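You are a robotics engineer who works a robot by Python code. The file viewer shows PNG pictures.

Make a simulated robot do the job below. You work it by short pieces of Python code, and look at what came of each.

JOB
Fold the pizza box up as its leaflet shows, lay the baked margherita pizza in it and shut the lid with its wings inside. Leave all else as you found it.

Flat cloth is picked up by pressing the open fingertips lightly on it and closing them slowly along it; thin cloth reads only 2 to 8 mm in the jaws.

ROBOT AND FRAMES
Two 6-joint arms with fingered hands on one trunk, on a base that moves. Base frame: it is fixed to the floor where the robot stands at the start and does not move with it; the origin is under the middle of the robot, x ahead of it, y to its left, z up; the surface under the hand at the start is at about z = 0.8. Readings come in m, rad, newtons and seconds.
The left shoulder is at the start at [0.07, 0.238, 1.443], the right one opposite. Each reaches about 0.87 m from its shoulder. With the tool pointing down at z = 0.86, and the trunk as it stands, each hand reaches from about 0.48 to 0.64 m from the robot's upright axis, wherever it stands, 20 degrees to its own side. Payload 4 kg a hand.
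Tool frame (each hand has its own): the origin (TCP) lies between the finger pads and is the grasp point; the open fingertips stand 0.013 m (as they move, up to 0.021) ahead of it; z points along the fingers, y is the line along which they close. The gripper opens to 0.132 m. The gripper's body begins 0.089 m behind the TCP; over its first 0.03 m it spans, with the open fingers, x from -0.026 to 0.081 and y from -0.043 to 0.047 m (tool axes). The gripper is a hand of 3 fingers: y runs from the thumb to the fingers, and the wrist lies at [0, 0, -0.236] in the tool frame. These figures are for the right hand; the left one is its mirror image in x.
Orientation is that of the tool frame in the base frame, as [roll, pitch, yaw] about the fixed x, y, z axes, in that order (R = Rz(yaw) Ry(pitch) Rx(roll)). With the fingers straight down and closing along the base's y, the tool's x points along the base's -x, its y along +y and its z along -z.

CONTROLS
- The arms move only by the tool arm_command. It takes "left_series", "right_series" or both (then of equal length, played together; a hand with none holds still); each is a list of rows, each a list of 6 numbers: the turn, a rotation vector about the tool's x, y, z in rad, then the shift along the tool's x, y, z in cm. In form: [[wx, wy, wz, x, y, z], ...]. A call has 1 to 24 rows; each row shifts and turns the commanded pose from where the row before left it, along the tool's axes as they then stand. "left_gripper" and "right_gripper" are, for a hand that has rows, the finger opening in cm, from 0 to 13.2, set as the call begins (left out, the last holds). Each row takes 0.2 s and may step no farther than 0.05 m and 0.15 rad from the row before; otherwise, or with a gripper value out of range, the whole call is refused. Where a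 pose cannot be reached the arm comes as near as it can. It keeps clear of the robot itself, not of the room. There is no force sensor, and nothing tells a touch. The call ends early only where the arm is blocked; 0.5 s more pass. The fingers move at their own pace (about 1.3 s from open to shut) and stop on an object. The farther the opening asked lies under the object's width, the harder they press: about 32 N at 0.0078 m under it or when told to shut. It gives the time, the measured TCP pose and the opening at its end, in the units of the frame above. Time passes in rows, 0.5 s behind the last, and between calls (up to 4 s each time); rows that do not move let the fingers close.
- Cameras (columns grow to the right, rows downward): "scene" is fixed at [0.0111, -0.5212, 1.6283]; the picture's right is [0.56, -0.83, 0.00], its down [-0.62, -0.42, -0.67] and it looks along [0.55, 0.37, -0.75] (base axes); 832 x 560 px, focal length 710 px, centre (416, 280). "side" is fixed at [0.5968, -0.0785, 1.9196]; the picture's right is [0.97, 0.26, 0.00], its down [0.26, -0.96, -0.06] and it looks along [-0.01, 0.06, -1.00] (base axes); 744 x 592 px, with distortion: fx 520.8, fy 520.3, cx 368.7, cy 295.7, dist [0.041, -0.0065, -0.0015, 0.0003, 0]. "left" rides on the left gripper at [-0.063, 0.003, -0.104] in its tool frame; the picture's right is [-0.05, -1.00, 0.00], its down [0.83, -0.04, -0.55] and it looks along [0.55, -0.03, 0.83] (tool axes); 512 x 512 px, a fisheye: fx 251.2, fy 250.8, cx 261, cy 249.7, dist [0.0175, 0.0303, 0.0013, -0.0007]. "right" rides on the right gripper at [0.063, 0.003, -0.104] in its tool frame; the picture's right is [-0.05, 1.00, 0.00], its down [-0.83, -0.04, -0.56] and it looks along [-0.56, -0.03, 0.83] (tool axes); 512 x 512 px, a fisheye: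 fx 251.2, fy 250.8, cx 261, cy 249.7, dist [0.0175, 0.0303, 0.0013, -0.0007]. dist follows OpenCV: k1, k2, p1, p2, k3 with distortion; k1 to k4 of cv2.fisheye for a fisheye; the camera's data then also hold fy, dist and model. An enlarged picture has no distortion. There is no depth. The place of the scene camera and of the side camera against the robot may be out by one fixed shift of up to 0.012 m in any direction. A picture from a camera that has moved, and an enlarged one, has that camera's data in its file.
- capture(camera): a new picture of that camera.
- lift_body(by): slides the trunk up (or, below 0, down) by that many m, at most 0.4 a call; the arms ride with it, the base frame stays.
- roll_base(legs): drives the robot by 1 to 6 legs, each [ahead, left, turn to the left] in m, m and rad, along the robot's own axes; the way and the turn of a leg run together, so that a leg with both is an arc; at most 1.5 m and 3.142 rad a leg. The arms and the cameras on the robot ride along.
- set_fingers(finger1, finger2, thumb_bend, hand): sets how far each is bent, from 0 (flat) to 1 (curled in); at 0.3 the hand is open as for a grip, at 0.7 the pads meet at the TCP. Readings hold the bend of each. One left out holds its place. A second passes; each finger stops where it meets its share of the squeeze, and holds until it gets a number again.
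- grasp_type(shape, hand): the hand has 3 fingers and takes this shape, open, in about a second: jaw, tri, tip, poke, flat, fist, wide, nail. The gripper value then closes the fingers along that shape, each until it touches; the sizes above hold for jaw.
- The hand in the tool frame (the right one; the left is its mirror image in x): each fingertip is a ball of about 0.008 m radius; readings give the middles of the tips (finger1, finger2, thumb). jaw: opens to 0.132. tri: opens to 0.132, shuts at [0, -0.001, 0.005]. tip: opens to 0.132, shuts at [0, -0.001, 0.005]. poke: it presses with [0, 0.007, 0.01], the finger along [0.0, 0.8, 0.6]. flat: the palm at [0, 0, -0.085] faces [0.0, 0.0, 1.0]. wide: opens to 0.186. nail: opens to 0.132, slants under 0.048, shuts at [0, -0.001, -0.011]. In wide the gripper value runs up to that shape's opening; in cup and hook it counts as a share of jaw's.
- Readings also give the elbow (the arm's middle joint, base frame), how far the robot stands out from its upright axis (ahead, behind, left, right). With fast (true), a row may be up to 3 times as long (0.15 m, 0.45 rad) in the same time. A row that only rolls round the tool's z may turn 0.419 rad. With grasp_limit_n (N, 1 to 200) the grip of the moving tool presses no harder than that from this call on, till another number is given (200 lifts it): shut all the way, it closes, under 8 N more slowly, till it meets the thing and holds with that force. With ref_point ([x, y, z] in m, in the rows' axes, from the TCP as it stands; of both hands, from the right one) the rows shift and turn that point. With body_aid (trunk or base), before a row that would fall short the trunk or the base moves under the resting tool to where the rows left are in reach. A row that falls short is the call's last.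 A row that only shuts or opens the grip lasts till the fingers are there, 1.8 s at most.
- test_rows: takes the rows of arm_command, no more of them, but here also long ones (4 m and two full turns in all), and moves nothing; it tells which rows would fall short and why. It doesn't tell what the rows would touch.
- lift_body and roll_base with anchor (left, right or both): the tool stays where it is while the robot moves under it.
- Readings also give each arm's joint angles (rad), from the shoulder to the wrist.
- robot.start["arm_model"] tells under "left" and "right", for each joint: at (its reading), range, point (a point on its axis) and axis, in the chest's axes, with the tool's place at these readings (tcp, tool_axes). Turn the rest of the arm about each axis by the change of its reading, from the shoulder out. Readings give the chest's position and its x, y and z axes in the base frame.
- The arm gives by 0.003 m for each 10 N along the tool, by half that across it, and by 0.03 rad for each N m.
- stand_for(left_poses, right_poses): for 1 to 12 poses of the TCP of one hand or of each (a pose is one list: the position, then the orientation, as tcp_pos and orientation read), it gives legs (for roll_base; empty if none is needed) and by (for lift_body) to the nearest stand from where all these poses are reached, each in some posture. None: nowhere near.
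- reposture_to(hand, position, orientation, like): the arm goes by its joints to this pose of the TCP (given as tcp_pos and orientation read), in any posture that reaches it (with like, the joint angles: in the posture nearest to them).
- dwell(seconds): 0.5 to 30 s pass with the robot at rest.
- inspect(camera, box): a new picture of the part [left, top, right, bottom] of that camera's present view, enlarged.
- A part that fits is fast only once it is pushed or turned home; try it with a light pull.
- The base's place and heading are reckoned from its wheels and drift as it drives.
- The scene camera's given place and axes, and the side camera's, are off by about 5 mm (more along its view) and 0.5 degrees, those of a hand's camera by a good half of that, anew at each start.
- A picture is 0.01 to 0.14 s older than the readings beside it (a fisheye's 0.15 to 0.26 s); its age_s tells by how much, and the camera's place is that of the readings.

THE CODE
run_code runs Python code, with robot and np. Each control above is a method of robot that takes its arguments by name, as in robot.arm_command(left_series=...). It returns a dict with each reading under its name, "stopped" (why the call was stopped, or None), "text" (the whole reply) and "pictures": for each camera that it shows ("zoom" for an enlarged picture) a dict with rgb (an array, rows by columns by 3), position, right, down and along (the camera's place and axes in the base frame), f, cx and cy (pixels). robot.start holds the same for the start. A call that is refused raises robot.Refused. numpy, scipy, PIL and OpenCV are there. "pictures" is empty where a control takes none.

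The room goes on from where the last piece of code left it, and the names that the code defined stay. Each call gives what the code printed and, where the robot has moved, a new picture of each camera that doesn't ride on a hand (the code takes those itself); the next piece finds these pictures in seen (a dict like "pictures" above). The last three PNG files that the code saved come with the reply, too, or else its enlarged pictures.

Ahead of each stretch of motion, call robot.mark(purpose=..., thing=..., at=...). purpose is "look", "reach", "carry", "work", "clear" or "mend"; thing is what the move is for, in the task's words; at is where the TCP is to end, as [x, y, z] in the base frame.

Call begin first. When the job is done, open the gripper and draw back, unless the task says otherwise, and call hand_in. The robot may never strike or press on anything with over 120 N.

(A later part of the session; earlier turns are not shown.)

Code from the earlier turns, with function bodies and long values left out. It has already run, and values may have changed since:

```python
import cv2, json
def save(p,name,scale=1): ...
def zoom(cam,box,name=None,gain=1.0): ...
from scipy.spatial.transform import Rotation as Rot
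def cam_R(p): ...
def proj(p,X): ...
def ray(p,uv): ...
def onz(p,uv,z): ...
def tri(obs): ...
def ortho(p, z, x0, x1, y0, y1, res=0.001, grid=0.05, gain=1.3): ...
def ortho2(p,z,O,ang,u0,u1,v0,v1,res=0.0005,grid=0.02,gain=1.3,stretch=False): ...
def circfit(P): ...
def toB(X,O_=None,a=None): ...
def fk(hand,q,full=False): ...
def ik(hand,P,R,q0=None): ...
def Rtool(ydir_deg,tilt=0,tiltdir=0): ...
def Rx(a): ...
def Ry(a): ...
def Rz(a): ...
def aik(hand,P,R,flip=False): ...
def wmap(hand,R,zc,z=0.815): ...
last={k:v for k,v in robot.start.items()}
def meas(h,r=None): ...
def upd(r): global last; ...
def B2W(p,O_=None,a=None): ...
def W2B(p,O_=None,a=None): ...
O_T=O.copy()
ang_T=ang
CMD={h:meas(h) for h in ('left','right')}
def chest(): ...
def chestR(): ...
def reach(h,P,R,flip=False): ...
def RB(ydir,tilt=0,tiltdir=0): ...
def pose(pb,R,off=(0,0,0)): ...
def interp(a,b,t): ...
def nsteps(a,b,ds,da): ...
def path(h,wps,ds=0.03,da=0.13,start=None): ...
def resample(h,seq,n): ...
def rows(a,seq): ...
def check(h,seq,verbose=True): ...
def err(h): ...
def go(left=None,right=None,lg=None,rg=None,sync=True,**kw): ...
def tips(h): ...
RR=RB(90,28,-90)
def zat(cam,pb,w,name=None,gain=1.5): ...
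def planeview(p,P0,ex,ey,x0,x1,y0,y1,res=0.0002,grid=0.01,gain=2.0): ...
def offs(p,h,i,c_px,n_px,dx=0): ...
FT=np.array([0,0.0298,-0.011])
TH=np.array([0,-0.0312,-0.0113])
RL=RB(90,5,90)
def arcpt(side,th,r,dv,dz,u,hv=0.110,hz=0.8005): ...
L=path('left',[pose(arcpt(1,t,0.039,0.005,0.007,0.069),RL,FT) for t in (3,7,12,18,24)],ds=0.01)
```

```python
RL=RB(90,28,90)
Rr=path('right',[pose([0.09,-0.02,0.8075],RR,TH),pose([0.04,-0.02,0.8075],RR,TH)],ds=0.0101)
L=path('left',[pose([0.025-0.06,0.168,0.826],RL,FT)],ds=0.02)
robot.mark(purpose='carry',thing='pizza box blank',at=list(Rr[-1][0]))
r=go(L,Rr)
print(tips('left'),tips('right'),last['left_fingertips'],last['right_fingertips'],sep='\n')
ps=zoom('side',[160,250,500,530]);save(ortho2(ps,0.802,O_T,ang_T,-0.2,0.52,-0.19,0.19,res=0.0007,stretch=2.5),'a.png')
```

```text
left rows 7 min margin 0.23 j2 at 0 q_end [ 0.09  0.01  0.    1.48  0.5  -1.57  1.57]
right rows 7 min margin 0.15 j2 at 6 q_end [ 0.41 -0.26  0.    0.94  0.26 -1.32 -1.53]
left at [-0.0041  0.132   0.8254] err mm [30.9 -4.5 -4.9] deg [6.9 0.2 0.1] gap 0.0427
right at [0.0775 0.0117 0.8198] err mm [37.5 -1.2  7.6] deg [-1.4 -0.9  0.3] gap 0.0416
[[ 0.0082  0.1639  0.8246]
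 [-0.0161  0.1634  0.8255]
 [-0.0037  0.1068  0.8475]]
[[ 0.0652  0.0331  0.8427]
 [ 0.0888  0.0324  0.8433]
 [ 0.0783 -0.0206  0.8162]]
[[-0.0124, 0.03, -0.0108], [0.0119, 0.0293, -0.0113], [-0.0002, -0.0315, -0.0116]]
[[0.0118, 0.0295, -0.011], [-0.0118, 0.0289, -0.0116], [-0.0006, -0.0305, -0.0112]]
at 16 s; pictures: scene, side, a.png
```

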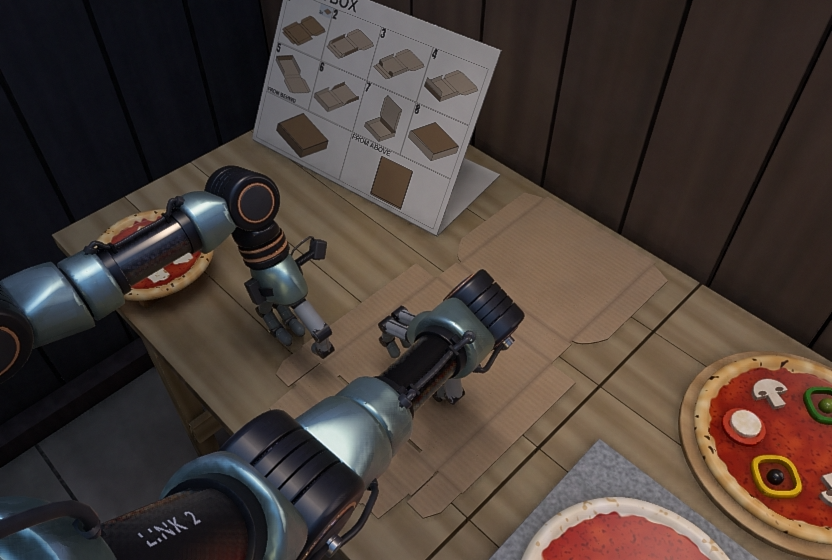

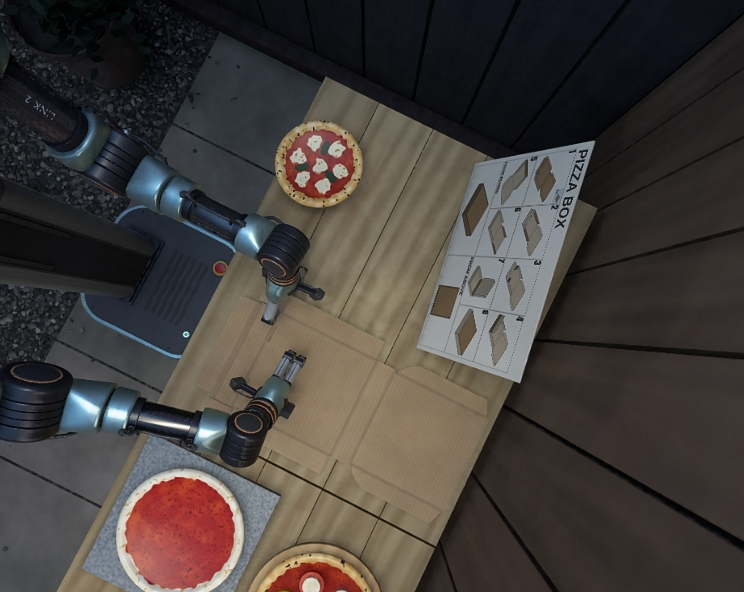

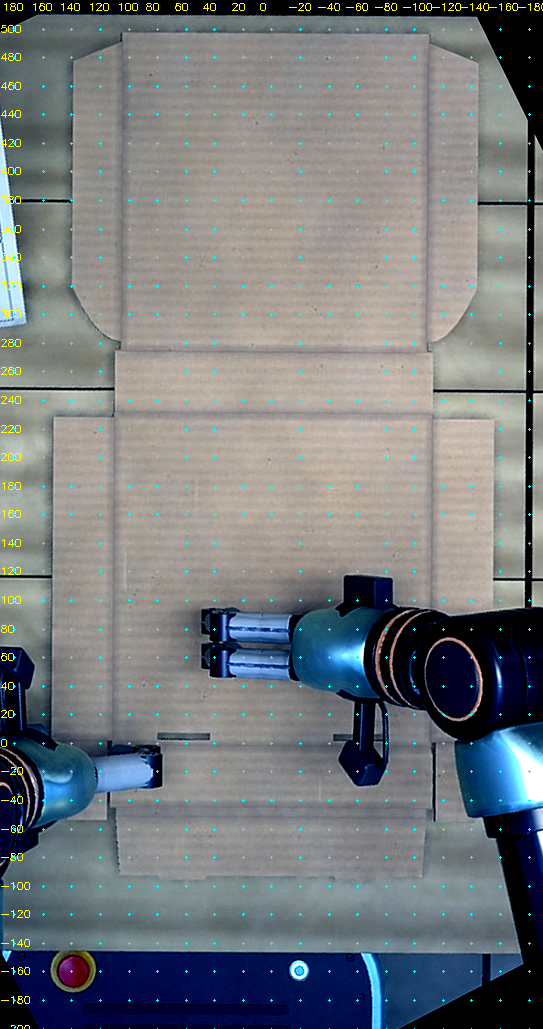

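```python
print(r['text']); print(r['stopped']); print([k for k in r])
```

```text
clock: 15.7
left_tcp_pos: [0.4054, -0.08, 0.8254]
left_orientation: [-2.774, -0.004, 2.947]
left_finger_gap: 0.0427
left_shape: nail
left_bend: [0.61, 0.6, 0.42]
left_fingertips: [[-0.0124, 0.03, -0.0108], [0.0119, 0.0293, -0.0113], [-0.0002, -0.0315, -0.0116]]
left_joint angles: [0.171, -0.065, 0.0, 1.41, 0.304, -1.578, 1.592]
left_elbow: [0.1096, 0.0709, 1.0743]
right_tcp_pos: [0.4618, -0.214, 0.8198]
right_orientation: [2.677, 0.015, 2.949]
right_finger_gap: 0.0416
right_shape: nail
right_bend: [0.61, 0.61, 0.44]
right_fingertips: [[0.0118, 0.0295, -0.011], [-0.0118, 0.0289, -0.0116], [-0.0006, -0.0305, -0.0112]]
right_joint angles: [0.538, -0.246, 0.0, 0.791, 0.26, -1.281, -1.527]
right_elbow: [0.1372, -0.3192, 1.1299]
right hand out of reach, approached as far as the arm can: row 5 (row 5: the arm would meet the robot's body; short by 0.01 m and 0.0 rad)
left joints allow a turn about the tool's z of: [4.538, -1.396]
right joints allow a turn about the tool's z of: [4.538, -1.396]
trunk travel left (down, up): [-0.828, 0.112]
robot x, y, heading: [-0.0824, -0.1101, -0.199]
stands out: [0.591, 0.261, 0.296, 0.304]
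chest position: [-0.0784, -0.1114, 1.3822]
chest axes: [[0.9803, -0.1976, -0.0018], [0.1976, 0.9803, -0.0002], [0.0018, -0.0001, 1.0]]
None
['stopped', 'text', 'clock', 'left_tcp_pos', 'left_orientation', 'left_finger_gap', 'left_shape', 'left_bend', 'left_fingertips', 'left_joint angles', 'left_elbow', 'right_tcp_pos', 'right_orientation', 'right_finger_gap', 'right_shape', 'right_bend', 'right_fingertips', 'right_joint angles', 'right_elbow', 'right hand out of reach, approached as far as the arm can', "left joints allow a turn about the tool's z of", "right joints allow a turn about the tool's z of", 'trunk travel left (down, up)', 'robot x, y, heading', 'stands out', 'chest position', 'chest axes', 'pictures']
at 16 s; pictures: none, as the robot has not moved
```

```python
CMD['left']=resample('left',L,7)[4] if False else CMD['left']
def test(left=None,right=None,base=None):
    a={}
    for h,s in (('left',left),('right',right)):
        if s: a[h+'_series']=rows((base or CMD)[h],s)
    return robot.test_rows(**a)['text']
M={h:meas(h) for h in ('left','right')}
c,Rc=chestR()
def tq(h,q):
    P,R=fk(h,q); return test(**{h:[(c+Rc@P,Rc@R)]},base=M)
import time
t0=time.time()
print(tq('right',[0.3,-0.3,0,1.2,0.2,-1.3,-1.5])); print(time.time()-t0)
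for q4 in (0.9,1.5):
  for q1 in (-0.3,0,0.2,0.4,0.6,0.8,1.0):
    lo,hi=-0.4,0.15
    for k in range(6):
        m=(lo+hi)/2; t=tq('right',[q1,m,0,q4,0.2,-min(q1+q4-0.2,1.6),-1.5])
        if 'every row is in reach' in t: hi=m
        else: lo=m; why=t[:150]
    print(q4,q1,round(hi,3),why if q1 in(-0.3,1.0) else '')
```

```text
right hand would fall short: row 1 (row 1: the arm would meet the robot's body; short by 0.033 m and 0.175 rad; no clear posture reaches the last pose from here; it does with the base 0.071 m ahead and 0.071 to the left; it does with the tool turned by [0.244, -0.07, 0.035] rad about the base axes; with body_aid the robot looks for a place from which the rows are in reach)
right fingertips at the last pose, as now bent (base frame): [[0.436, -0.183, 0.864], [0.458, -0.19, 0.867], [0.436, -0.238, 0.836]]
0.2006239891052246
0.9 -0.3 0.15 right hand would fall short: row 1 (row 1: the arm would meet the robot's body; short by 0.538 m and 0.559 rad; another posture of the arm reaches the
0.9 0 0.15 
0.9 0.2 -0.065 
0.9 0.4 -0.194 
0.9 0.6 -0.263 
0.9 0.8 -0.271 
0.9 1.0 -0.228 right hand would fall short: row 1 (row 1: the arm would meet the robot's body; short by 0.294 m and 0.279 rad; another posture of the arm reaches the
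1.5 -0.3 0.15 right hand would fall short: row 1 (row 1: the arm would meet the robot's body; short by 0.374 m and 0.454 rad; another posture of the arm reaches the
1.5 0 0.15 
1.5 0.2 0.012 
1.5 0.4 -0.048 
1.5 0.6 0.004 
1.5 0.8 0.15 
1.5 1.0 0.15 right hand would fall short: row 1 (row 1: the arm would meet the robot's body; short by 0.607 m and 0.96 rad; another posture of the arm reaches the
at 16 s; pictures: scene, side
```

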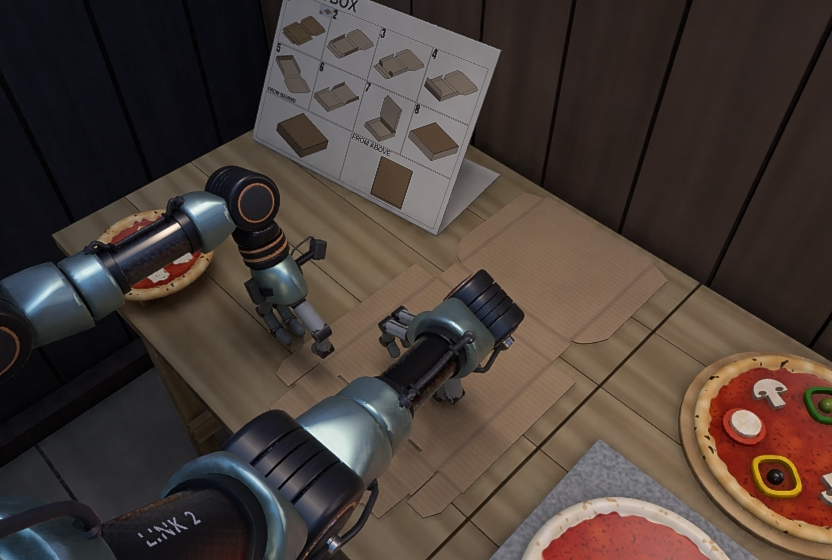

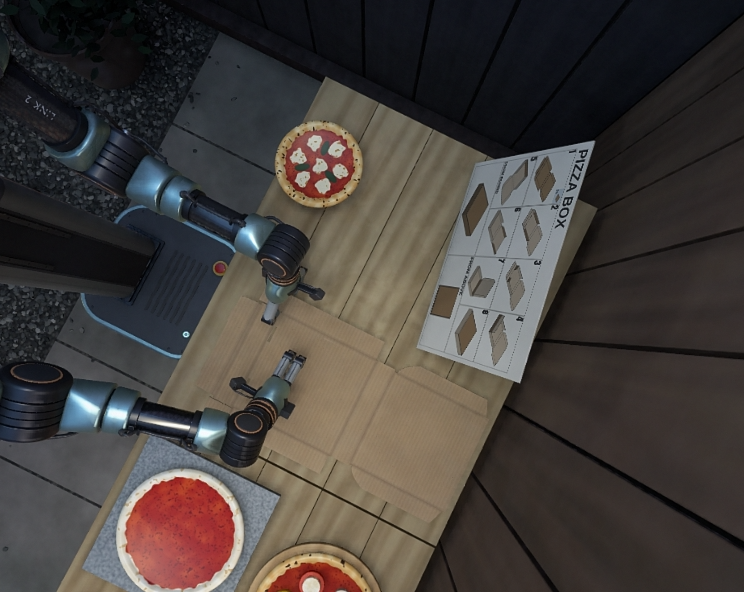

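```python
import re
def innermost(h,x,z,R):
    sg=1 if h=='left' else -1
    def W(y): return (c+Rc@(np.array([x,sg*y,z])+0.2363*R[:,2]),Rc@R)
    s=[W(0.28),W(0.0)]
    t=test(**{h:s},base=M).split('\n')[0]
    m=re.search(r'row (\d+): ([^;]*); short by ([\d.]+) m',t)
    if not m: return 0,''
    if m.group(1)=='1': return np.nan,m.group(2)
    y=float(m.group(3)); q=aik(h,np.array([x,sg*y,z])+0.2363*R[:,2],R)[0]
    return y,m.group(2)[-12:]+('' if q is None else ' q1 %.2f q2 %.2f q4 %.2f'%(q[0],q[1],q[3]))
for z in (-0.44,-0.36,-0.28):
    for x in (0.25,0.3,0.35,0.4,0.45,0.5,0.55,0.6):
        print(z,x,innermost('right',x,z,Rtool(90,20,-90)))
```

```text
-0.44 0.25 (nan, "the arm would meet the robot's body")
-0.44 0.3 (nan, "the arm would meet the robot's body")
-0.44 0.35 (nan, "the arm would meet the robot's body")
-0.44 0.4 (0.151, "robot's body q1 0.04 q2 -0.19 q4 1.20")
-0.44 0.45 (0.144, "robot's body q1 0.23 q2 -0.18 q4 0.96")
-0.44 0.5 (0.079, 'is stretched q1 0.63 q2 -0.25 q4 0.29')
-0.44 0.55 (nan, 'the arm is stretched')
-0.44 0.6 (nan, 'the arm is stretched')
-0.36 0.25 (nan, "the arm would meet the robot's body")
-0.36 0.3 (nan, "the arm would meet the robot's body")
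-0.36 0.35 (nan, "the arm would meet the robot's body")
-0.36 0.4 (nan, "the arm would meet the robot's body")
-0.36 0.45 (0.16, "robot's body q1 0.13 q2 -0.19 q4 1.36")
-0.36 0.5 (0.15, "robot's body q1 0.31 q2 -0.18 q4 1.12")
-0.36 0.55 (0.081, "robot's body q1 0.60 q2 -0.27 q4 0.63")
-0.36 0.6 (nan, 'the arm is stretched')
-0.28 0.25 (nan, "the arm would meet the robot's body")
-0.28 0.3 (nan, "the arm would meet the robot's body")
-0.28 0.35 (nan, "the arm would meet the robot's body")
-0.28 0.4 (nan, "the arm would meet the robot's body")
-0.28 0.45 (nan, "the arm would meet the robot's body")
-0.28 0.5 (0.164, "robot's body q1 0.28 q2 -0.19 q4 1.42")
-0.28 0.55 (0.126, "robot's body q1 0.47 q2 -0.23 q4 1.13")
-0.28 0.6 (0.02, 'is stretched')
at 16 s; pictures: scene, side
```

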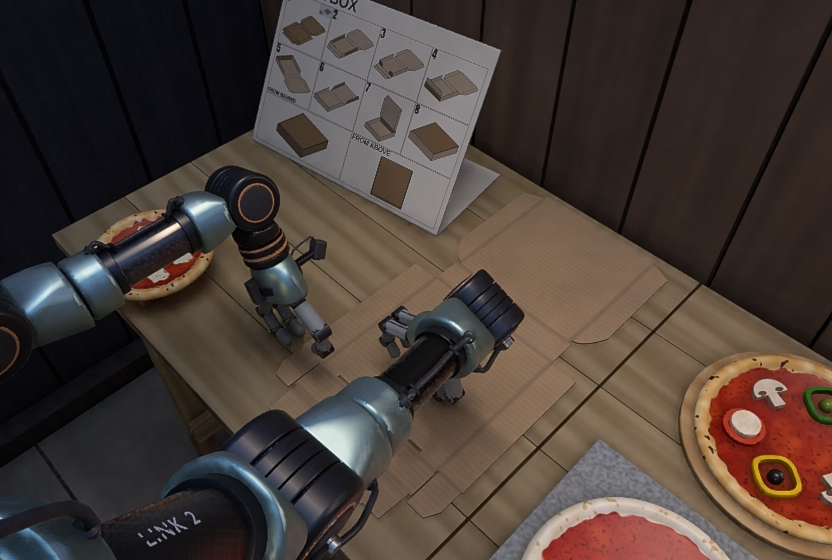

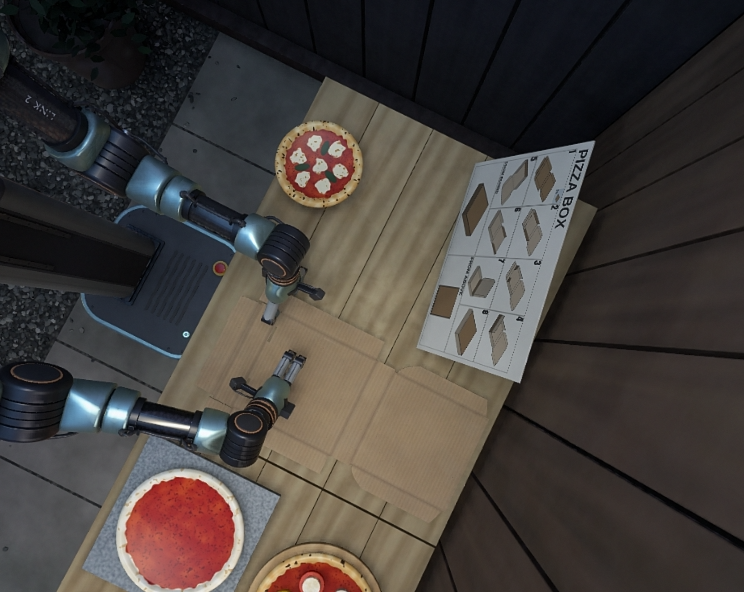

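```python
def innermost(h,x,z,R):
    sg=1 if h=='left' else -1
    def W(y,x=x): return (c+Rc@(np.array([x,sg*y,z])+0.2363*R[:,2]),Rc@R)
    s=[(M[h][0]+Rc@np.array([0,sg*0.15,0.03]),M[h][1]),W(0.28),W(0.0)]
    t=test(**{h:s},base=M).split('\n')[0]
    m=re.search(r'row (\d+): ([^;]*); short by ([\d.]+) m',t)
    if not m: return 0,''
    if m.group(1)!='3': return np.nan,m.group(1),m.group(2)
    y=float(m.group(3)); q=aik(h,np.array([x,sg*y,z])+0.2363*R[:,2],R)[0]
    return y,m.group(2)[-12:]+('' if q is None else ' q1 %.2f q2 %.2f q4 %.2f'%(q[0],q[1],q[3]))
for z in (-0.42,-0.33):
    for x in (0.2,0.25,0.3,0.35,0.4,0.45,0.5,0.55,0.58):
        print(z,x,innermost('right',x,z,Rtool(90,20,-90)))
def reach(h,P,R,flip=False):
    c,Rc=chestR(); q,m,w=aik(h,Rc.T@(P-c),Rc.T@R,flip)
    if q is not None:
        b=q[1]+0.18+0.33*max(0,q[0]-0.33)
        if b<m: m,w=b,'body'
        if q[3]-0.40<m: m,w=q[3]-0.40,'stretch'
    return q,m,w
```

```text
-0.42 0.2 (0.192, "robot's body q1 -0.59 q2 -0.16 q4 1.79")
-0.42 0.25 (0.184, "robot's body q1 -0.45 q2 -0.18 q4 1.71")
-0.42 0.3 (0.177, "robot's body q1 -0.30 q2 -0.18 q4 1.61")
-0.42 0.35 (0.167, "robot's body q1 -0.15 q2 -0.19 q4 1.47")
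-0.42 0.4 (0.158, "robot's body q1 0.02 q2 -0.19 q4 1.30")
-0.42 0.45 (0.149, "robot's body q1 0.19 q2 -0.18 q4 1.08")
-0.42 0.5 (0.119, "robot's body q1 0.43 q2 -0.21 q4 0.73")
-0.42 0.55 (nan, '2', 'the arm is stretched')
-0.42 0.58 (nan, '2', 'the arm is stretched')
-0.33 0.2 (0.205, "robot's body q1 -0.68 q2 -0.19 q4 2.14")
-0.33 0.25 (0.203, "robot's body q1 -0.52 q2 -0.18 q4 2.06")
-0.33 0.3 (0.194, "robot's body q1 -0.36 q2 -0.19 q4 1.95")
-0.33 0.35 (0.184, "robot's body q1 -0.20 q2 -0.20 q4 1.82")
-0.33 0.4 (0.176, "robot's body q1 -0.04 q2 -0.19 q4 1.66")
-0.33 0.45 (0.165, "robot's body q1 0.12 q2 -0.19 q4 1.47")
-0.33 0.5 (0.154, "robot's body q1 0.29 q2 -0.19 q4 1.25")
-0.33 0.55 (0.108, "robot's body q1 0.52 q2 -0.24 q4 0.89")
-0.33 0.58 (0.045, 'is stretched')
at 16 s; pictures: scene, side
```

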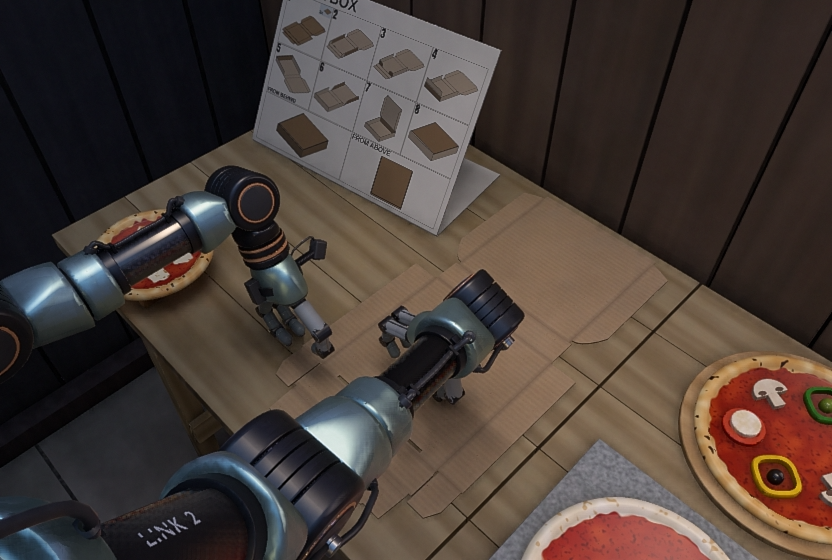

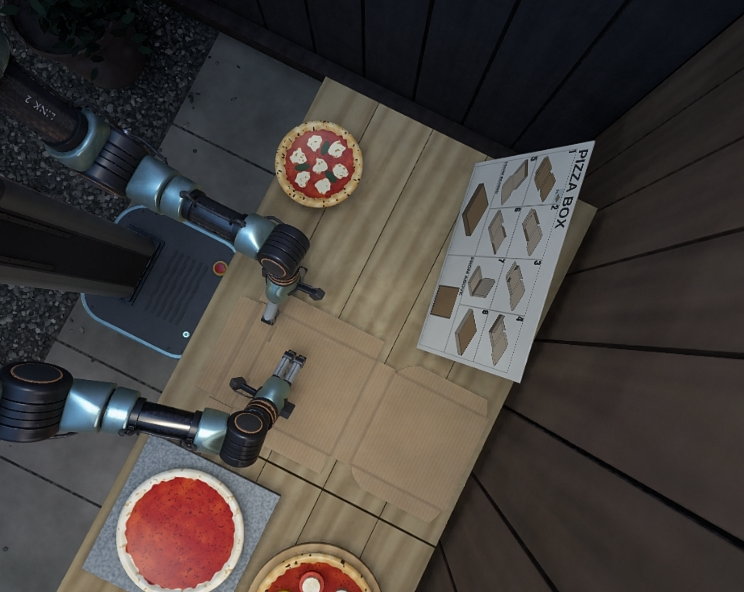

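```python
zl=zat('left',tips('right')[2],60,'a.png',3); zs=zat('scene',tips('right')[2],60,'b.png',2.5)
print(proj(zl,np.array([B2W(t) for t in tips('right')])),zl['f'])
P,R=meas('right'); zr=zoom('right',[100,150,420,470])
save(planeview(zr,P+R[:,0]*0.0115,R[:,1],R[:,2],-0.08,0.08,-0.09,0.02,gain=2.5),'c.png')
```

```text
[[153.2388 370.1125]
 [300.6991 102.366 ]
 [218.4813 291.2265]] 825.8
at 16 s; pictures: a.png, b.png, c.png
```

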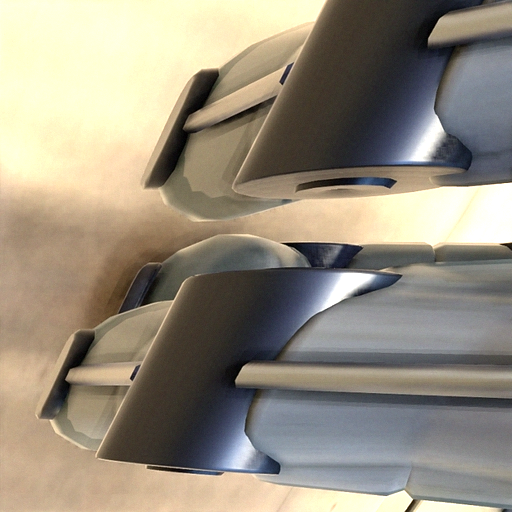

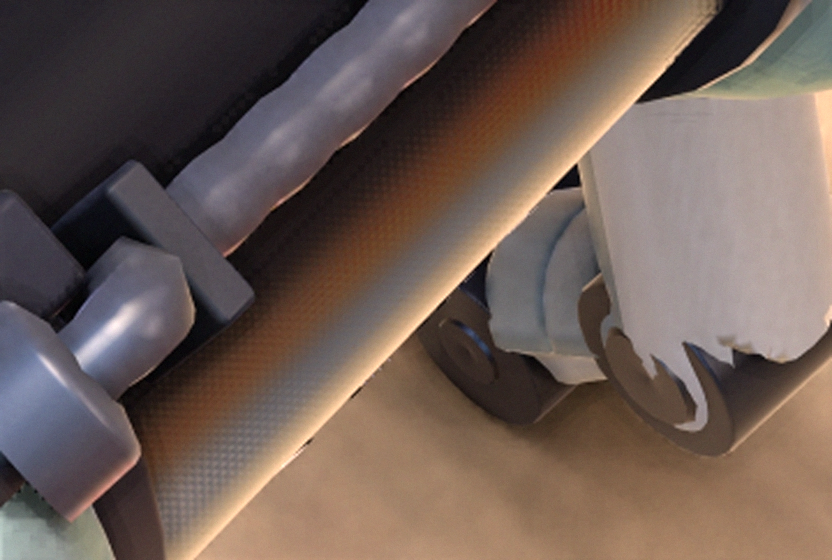

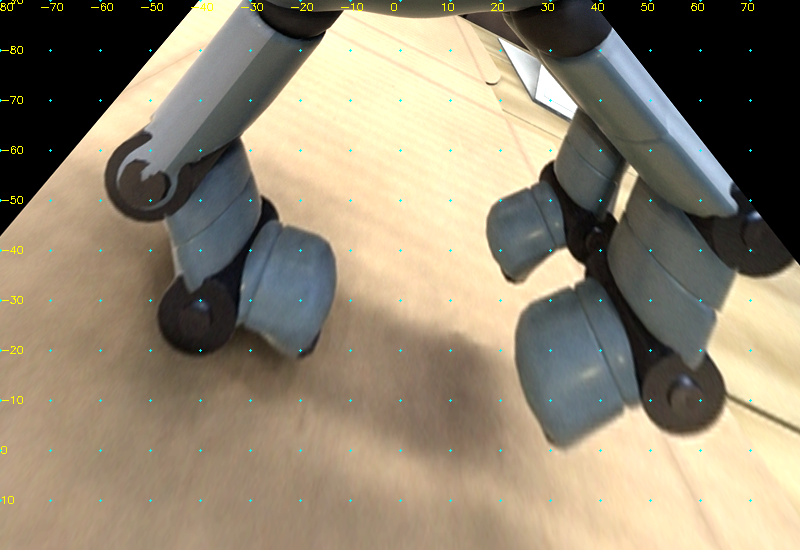

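```python
def go(left=None,right=None,lg=None,rg=None,sync=True,dry=False,**kw):
    seqs={h:s for h,s in (('left',left),('right',right)) if s}
    n=max(len(s) for s in seqs.values())
    for h in seqs:
        if len(seqs[h])<n: seqs[h]=resample(h,seqs[h],n) if sync else list(seqs[h])+[seqs[h][-1]]*(n-len(seqs[h]))
        m=check(h,seqs[h])
    st=max(1,int(np.ceil(n/24))); sub={h:(s[st-1::st] if n%st==0 else s[st-1::st]+[s[-1]]) for h,s in seqs.items()}
    t=test(**sub)
    if 'every row is in reach' not in t:
        print(t); 
        if not dry: raise Exception('not in reach')
    if dry: return
    for i in range(0,n,24):
        a=dict(kw)
        for h,g in (('left',lg),('right',rg)):
            if h in seqs:
                a[h+'_series']=rows(CMD[h],seqs[h][i:i+24])
                if g is not None and i==0: a[h+'_gripper']=g
        r=upd(robot.arm_command(**a))
        for h in seqs: CMD[h]=seqs[h][i:i+24][-1][:2]
        odd=[k for k in r if 'reach' in k or 'block' in k]
        if r.get('stopped') or odd: print('!!!',r['stopped'],[(k,r[k]) for k in odd]); break
    for h in ('left','right'):
        e=err(h); print(h,'at',W2B(meas(h)[0]),'err mm',e[0].round(1),'deg',e[1].round(1),'gap',r[h+'_finger_gap'])
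    return r
CMD['left']=meas('left'); Pm,Rm=meas('right'); CMD['right']=(Pm+np.array([0,0,-0.007]),RR)
FO=np.array([0,0.074,0.005]); TO=np.array([0,-0.075,0.004])
RH=RB(90,-4,-90)
Rr=path('right',[pose([0.075,-0.03,0.84],RB(90,22,-90)),pose([0.075,-0.10,0.852],RB(90,5,-90))],ds=0.04)
robot.mark(purpose='mend',thing='pizza box blank',at=list(pose([0.08,-0.055,0.81],RH,FO)[0]))
r=go(right=Rr)
```

```text
right rows 5 min margin -0.00 body at 4 q_end [ 0.47 -0.23  0.    1.09 -0.12 -1.56 -1.47]
right hand would fall short: row 1, 2, 3, 4, 5 (row 1: the arm would meet the robot's body; short by 0.019 m and 0.035 rad; the last pose is in reach with the trunk moved by 0.05 m; with body_aid the robot looks for a place from which the rows are in reach)
right fingertips at the last pose, as now bent (base frame): [[0.424, -0.292, 0.864], [0.448, -0.296, 0.864], [0.424, -0.353, 0.859]]
Traceback (most recent call last):
  File "code32", line 32, in <module>
    r=go(right=Rr)
  File "code32", line 12, in go
    if not dry: raise Exception('not in reach')
                ^^^^^^^^^^^^^^^^^^^^^^^^^^^^^^^
Exception: not in reach
at 16 s; pictures: scene, side
```

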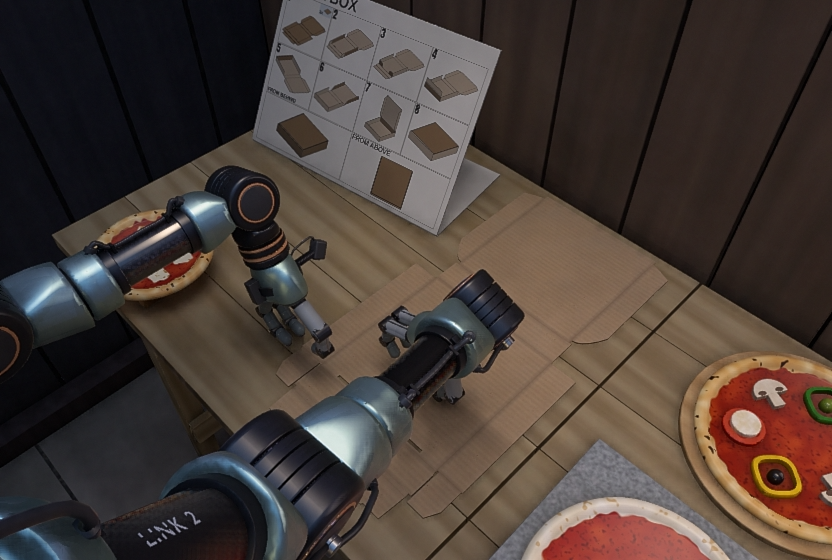

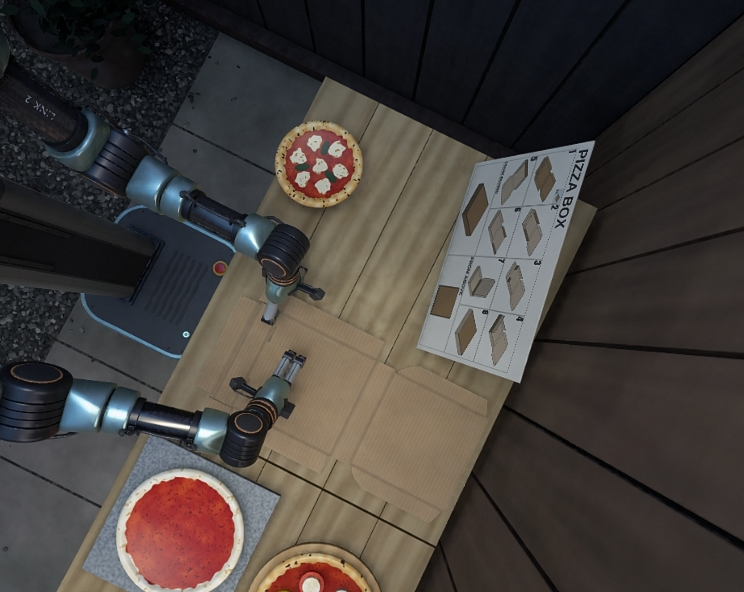

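```python
def cmdpose(h):
    def tp(row):
        t=robot.test_rows(**{h+'_series':[row]})['text']
        m=re.search(h+r' fingertips at the last pose[^:]*: (\[\[.*?\]\])',t); return np.array(json.loads(m.group(1))).mean(0)
    A=[];Bv=[]
    for k in range(3):
        for s in (1,-1):
            row=[0.]*6; row[3+k]=s*150.; A.append(np.array(row[3:])/100); Bv.append(tp(row))
    A=np.array(A);Bv=np.array(Bv); c0=Bv.mean(0)
    u,s,vt=np.linalg.svd((Bv-c0).T@A); R=u@vt
    return c0-R@np.array(last[h+'_fingertips']).mean(0),R
def sync(hs=('left','right')):
    for h in hs:
        CMD[h]=cmdpose(h); e=err(h); print(h,'cmd',W2B(CMD[h][0]),'err',e[0].round(1),e[1].round(2))
sync()
for u,v in ((0.09,-0.055),(0.09,-0.065),(0.10,-0.06),(0.08,-0.07)):
    Rr=path('right',[pose([0.09,-0.04,0.84],RB(90,22,-90)),pose([u,-0.115,0.85],RB(90,5,-90)),pose([u,v,0.81],RH,FO)],ds=0.04)
    go(right=Rr,dry=True)
```

```text
left cmd [-0.0066  0.1321  0.8256] err [ 2.5 -0.1 -0.2] [0.33 0.23 0.08]
right cmd [0.0703 0.0117 0.811 ] err [ 7.2 -0.   8.8] [-1.31 -0.88  0.28]
right rows 7 min margin 0.03 body at 0 q_end [ 0.56 -0.22  0.    0.83 -0.26 -1.42 -1.41]
right rows 7 min margin 0.03 body at 0 q_end [ 0.56 -0.2   0.    0.85 -0.24 -1.43 -1.43]
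right rows 7 min margin 0.03 body at 0 q_end [ 0.61 -0.2   0.    0.76 -0.24 -1.39 -1.41]
right rows 7 min margin 0.03 body at 0 q_end [ 0.51 -0.2   0.    0.93 -0.25 -1.46 -1.45]
at 16 s; pictures: scene, side
```

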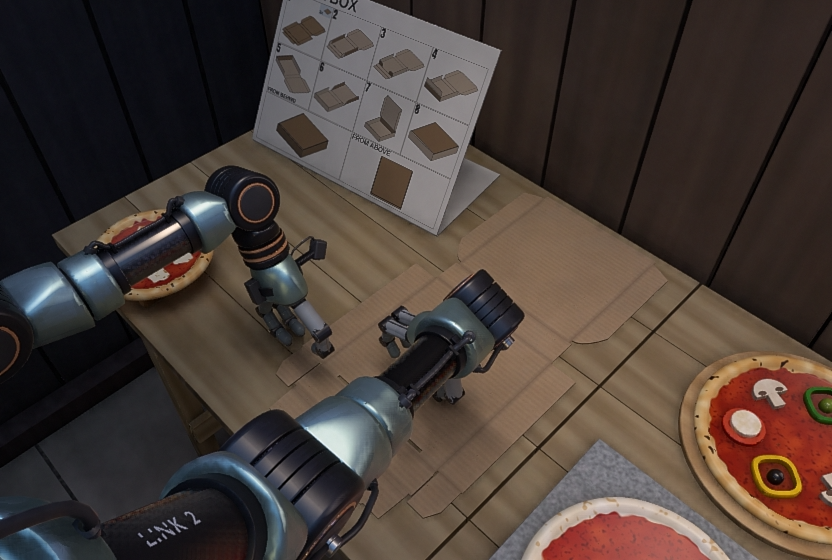

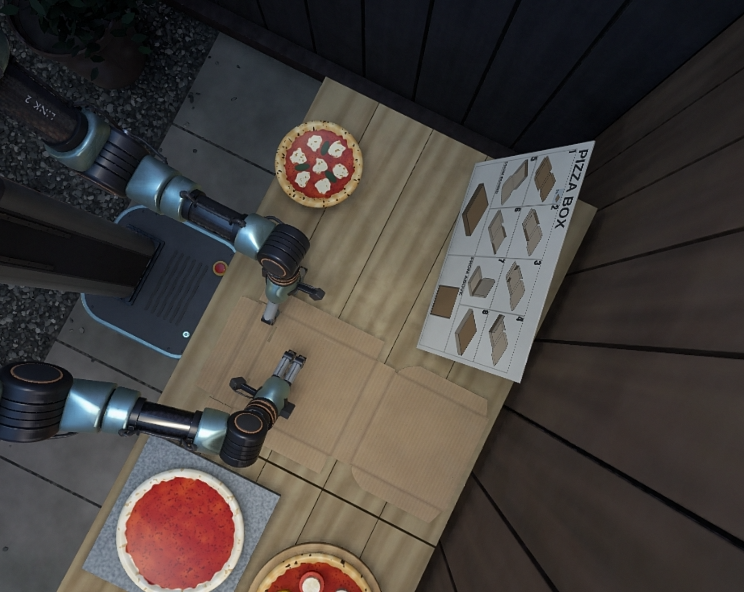

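```python
Rr=path('right',[pose([0.09,-0.04,0.845],RB(90,22,-90))],ds=0.04)
robot.mark(purpose='mend',thing='pizza box blank',at=list(pose([0.095,-0.052,0.81],RH,FO)[0]))
r=go(right=Rr)
Rr=path('right',[pose([0.095,-0.105,0.85],RB(90,5,-90)),pose([0.095,-0.052,0.825],RH,FO)+(0.02,),pose([0.095,-0.052,0.811],RH,FO)+(0.007,)],ds=0.03)
r=go(right=Rr,rg=13.2)
print(tips('right'),last['right_fingertips'])
zl=zat('left',tips('right')[0],110,'a.png',2.5); zs=zat('right',tips('right')[0],110,'b.png',2.5)
```

```text
right rows 2 min margin 0.03 body at 0 q_end [ 0.54 -0.19  0.    0.9   0.22 -1.42 -1.5 ]
left at [-0.0042  0.1319  0.8251] err mm [ 2.4 -0.2 -0.5] deg [-0.1 -0.1  0.2] gap 0.0427
right at [ 0.0913 -0.0395  0.8455] err mm [1.3 0.5 0.5] deg [-0.2  0.  -0. ] gap 0.0428
right rows 7 min margin 0.03 body at 4 q_end [ 0.59 -0.22  0.    0.79 -0.25 -1.4  -1.4 ]
left at [-0.0037  0.1315  0.8242] err mm [ 2.9 -0.6 -1.4] deg [-0.1 -0.1  0.2] gap 0.0427
right at [ 0.0956 -0.1255  0.8204] err mm [ 0.6 -0.1 -0.7] deg [-0.2  0.  -0. ] gap 0.1311
[[ 0.0835 -0.0522  0.8099]
 [ 0.1081 -0.0519  0.8097]
 [ 0.0952 -0.2008  0.8218]] [[0.0122, 0.0739, 0.0051], [-0.0124, 0.0742, 0.0053], [0.0004, -0.0752, 0.0041]]
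at 19 s; pictures: scene, side, a.png, b.png
```

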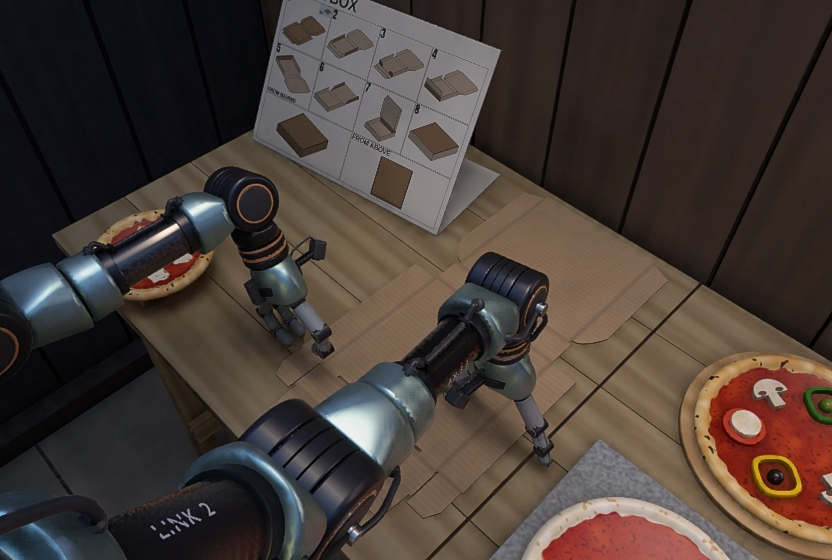

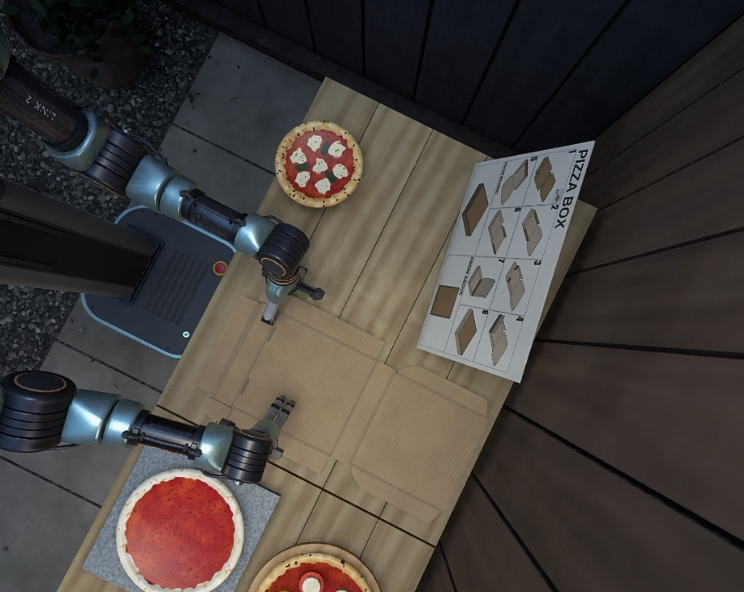

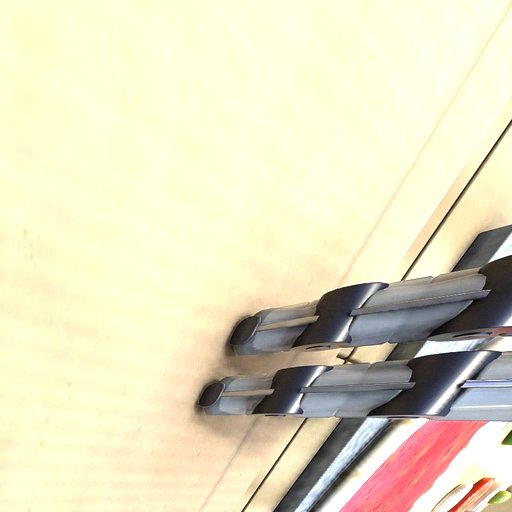

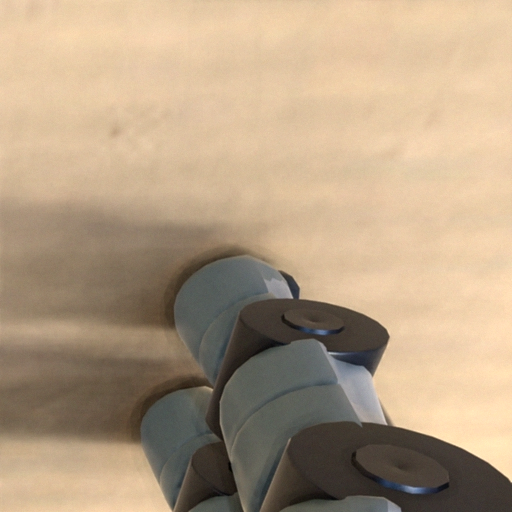

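```python
Rr=path('right',[pose([0.095,-0.052,0.8055],RH,FO)],ds=0.003)
robot.mark(purpose='carry',thing='pizza box blank',at=list(pose([0.095-0.205,-0.052,0.81],RH,FO)[0]))
r=go(right=Rr); print(tips('right'))
r=upd(robot.roll_base(legs=[[-0.04,0,0]])); print(r['text']); print(tips('right'))
ps=zoom('side',[160,250,500,530]);save(ortho2(ps,0.802,O_T,ang_T,-0.2,0.52,-0.19,0.19,res=0.0007,stretch=2.5),'a.png')
```

```text
right rows 2 min margin 0.05 body at 0 q_end [ 0.6  -0.22  0.    0.76 -0.25 -1.38 -1.4 ]
left at [-0.0066  0.1318  0.8243] err mm [-0.  -0.3 -1.3] deg [-0.1 -0.2  0.1] gap 0.0427
right at [ 0.0966 -0.1239  0.8187] err mm [1.6 1.6 3.1] deg [ 0.4 -0.1  0. ] gap 0.1311
[[ 0.0844 -0.0505  0.809 ]
 [ 0.109  -0.0502  0.8088]
 [ 0.0963 -0.1992  0.8193]]
clock: 20.8
left_tcp_pos: [0.3664, -0.0727, 0.824]
left_orientation: [-2.767, 0.003, 2.948]
left_finger_gap: 0.0427
left_shape: nail
left_bend: [0.61, 0.6, 0.42]
left_fingertips: [[-0.0124, 0.03, -0.0108], [0.0119, 0.0293, -0.0113], [-0.0002, -0.0315, -0.0116]]
left_joint angles: [0.166, -0.061, 0.0, 1.415, 0.314, -1.571, 1.588]
left_elbow: [0.0698, 0.0811, 1.071]
right_tcp_pos: [0.4167, -0.3428, 0.819]
right_orientation: [-3.08, 0.001, 2.944]
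right_finger_gap: 0.1305
right_shape: nail
right_bend: [0.29, 0.29, 0.31]
right_fingertips: [[0.0116, 0.0751, 0.0048], [-0.0119, 0.0744, 0.005], [0.0004, -0.0752, 0.0041]]
right_joint angles: [0.595, -0.216, 0.0, 0.785, -0.243, -1.4, -1.405]
right_elbow: [0.1123, -0.321, 1.139]
trunk travel left (down, up): [-0.828, 0.112]
robot x, y, heading: [-0.1195, -0.1008, -0.201]
stands out: [0.616, 0.261, 0.296, 0.302]
chest position: [-0.1173, -0.1036, 1.3821]
chest axes: [[0.9802, -0.1979, -0.0016], [0.1979, 0.9802, -0.0004], [0.0017, 0.0001, 1.0]]
[[ 0.0469 -0.0488  0.8096]
 [ 0.0704 -0.0495  0.8094]
 [ 0.0581 -0.1988  0.8195]]
at 21 s; pictures: scene, side, a.png
```

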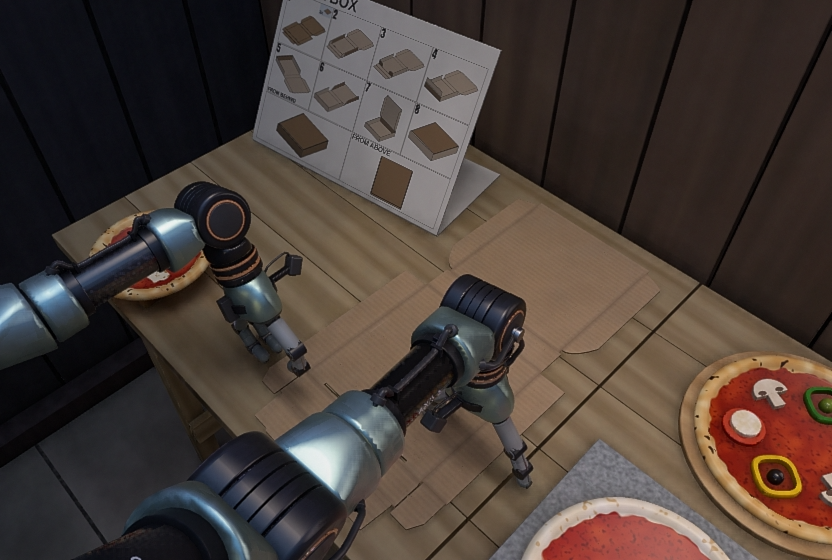

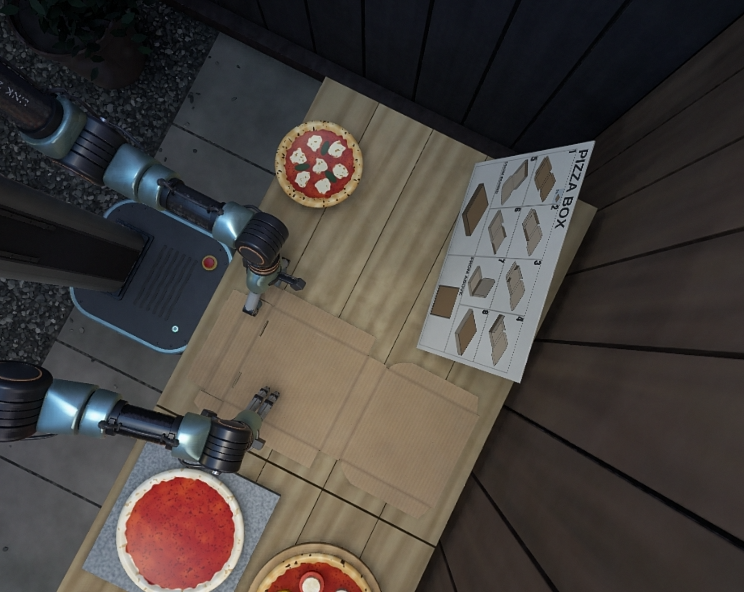

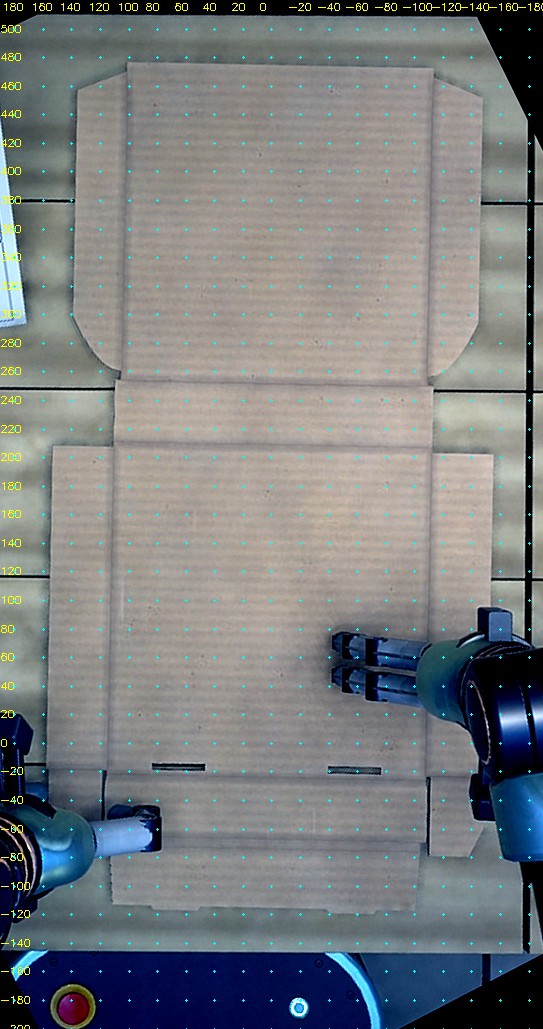

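```python
sync()
Rr=path('right',[(CMD['right'][0]+np.array([0,0,-0.003]),CMD['right'][1])],ds=0.003)
r=go(right=Rr); print(tips('right'))
r=upd(robot.roll_base(legs=[[-0.10,0,0]])); print(last['robot x, y, heading']); print(tips('right'))
ps=zoom('side',[130,230,480,520]);save(ortho2(ps,0.802,O_T,ang_T,-0.3,0.42,-0.19,0.19,res=0.0007,stretch=2.5),'a.png')
```

```text
left cmd [-0.0444  0.1322  0.8256] err [ 0.7 -0.7 -1.6] [ 0.01  0.02 -0.04]
right cmd [ 0.0586 -0.1241  0.8185] err [-0.1  0.7  0.5] [-0.06  0.06  0.03]
right rows 1 min margin 0.06 body at 0 q_end [ 0.62 -0.22  0.    0.73 -0.24 -1.37 -1.4 ]
left at [-0.0441  0.1311  0.8241] err mm [ 0.4 -1.1 -1.5] deg [ 0.  0. -0.] gap 0.0427
right at [ 0.0604 -0.1242  0.8193] err mm [ 1.7 -0.1  3.8] deg [0.6 0.1 0.2] gap 0.1312
[[ 0.0484 -0.0511  0.8099]
 [ 0.0716 -0.0504  0.8096]
 [ 0.0602 -0.1995  0.8189]]
[-0.2127, -0.0825, -0.195]
[[-0.049  -0.0489  0.8083]
 [-0.0255 -0.0495  0.8092]
 [-0.0376 -0.1995  0.8174]]
at 23 s; pictures: scene, side, a.png
```

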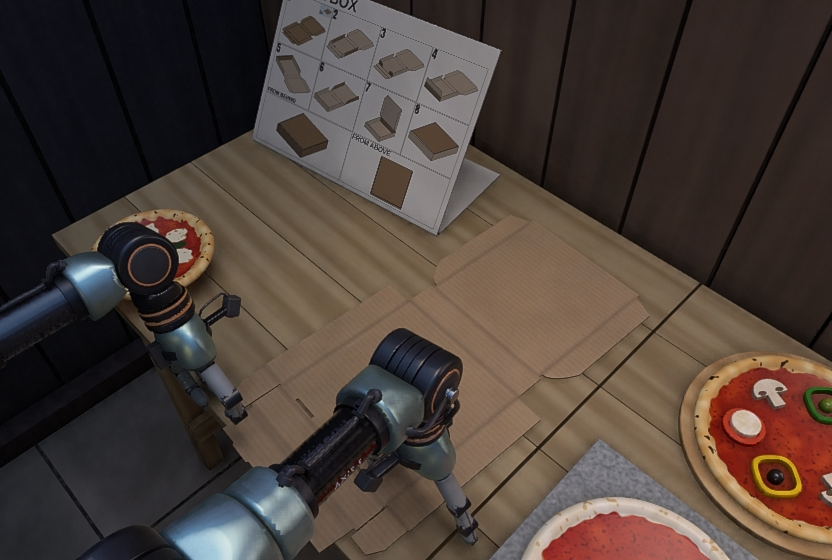

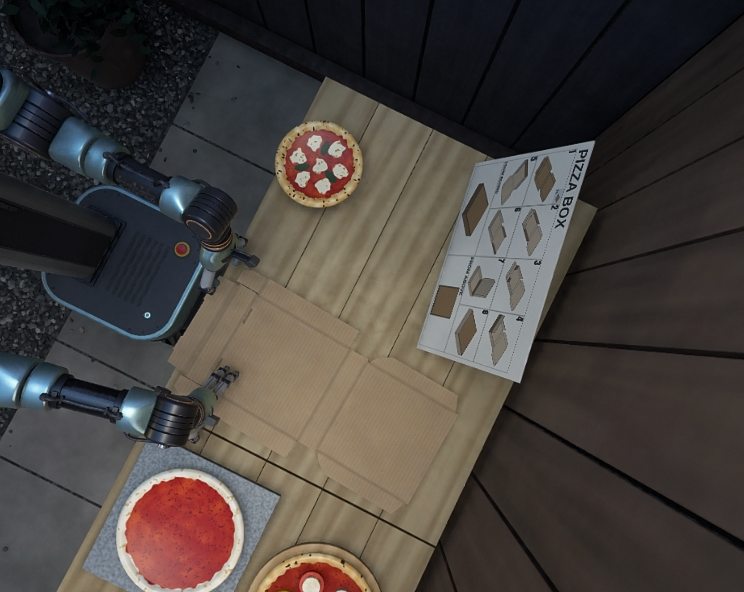

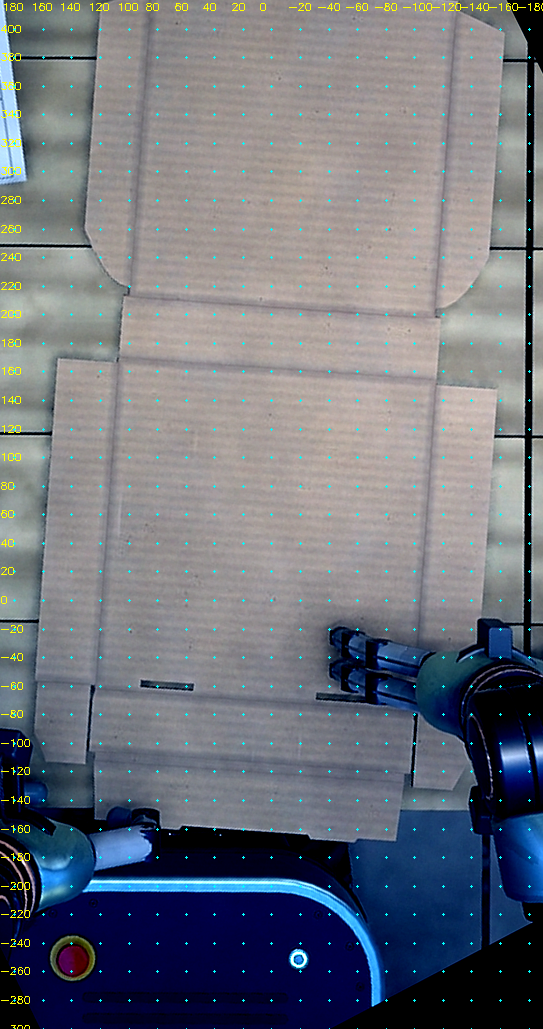

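```python
O=O_T.copy(); ang=ang_T
sync(); print(W2B(chestR()[0]))
RD=Rot.from_rotvec(Rz(ang)@np.array([0,-np.radians(9),0])).as_matrix()@RB(90,-4,90)
RD2=RB(90,-4,90)
L=path('left',[pose([-0.10,0.15,0.86],RB(90,12,90)),pose([0.005,0.092,0.825],RD,TO),pose([0.005,0.092,0.8045],RD,TO)+(0.007,)],ds=0.035)
Rr=path('right',[(CMD['right'][0]+np.array([0,0,0.02]),CMD['right'][1]),pose([-0.07,-0.12,0.87],RB(90,15,-90))],ds=0.02)
go(L,Rr,dry=True)
L2=path('left',[pose([-0.115,0.102,0.8045],RD2,TO)],ds=0.012,start=L[-1]); check('left',L2); print(test(left=L[::2]+L2))
```

```text
left cmd [-0.1429  0.1297  0.8255] err [ 1.8  0.5 -1.3] [ 0.01  0.14 -0.03]
right cmd [-0.0377 -0.1263  0.8183] err [-0.4 -0.5 -0.6] [ 0.02  0.07 -0.02]
[-0.6096  0.0056  1.3829]
left rows 9 min margin 0.06 body at 2 q_end [ 0.64 -0.16  0.    0.69 -0.23 -1.19  1.73]
right rows 9 min margin 0.05 body at 2 q_end [ 0.41 -0.11  0.    1.23  0.16 -1.63 -1.51]
left rows 10 min margin -0.01 body at 9 q_end [ 0.27 -0.19  0.    1.26 -0.25 -1.54  1.63]
left hand would fall short: row 14, 15 (row 14: the arm would meet the robot's body; short by 0.004 m and 0.0 rad; the last pose is in reach with the trunk moved by 0.05 m; with body_aid the robot looks for a place from which the rows are in reach)
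left fingertips at the last pose, as now bent (base frame): [[0.325, 0.013, 0.827], [0.301, 0.018, 0.827], [0.301, -0.044, 0.823]]
at 23 s; pictures: scene, side
```

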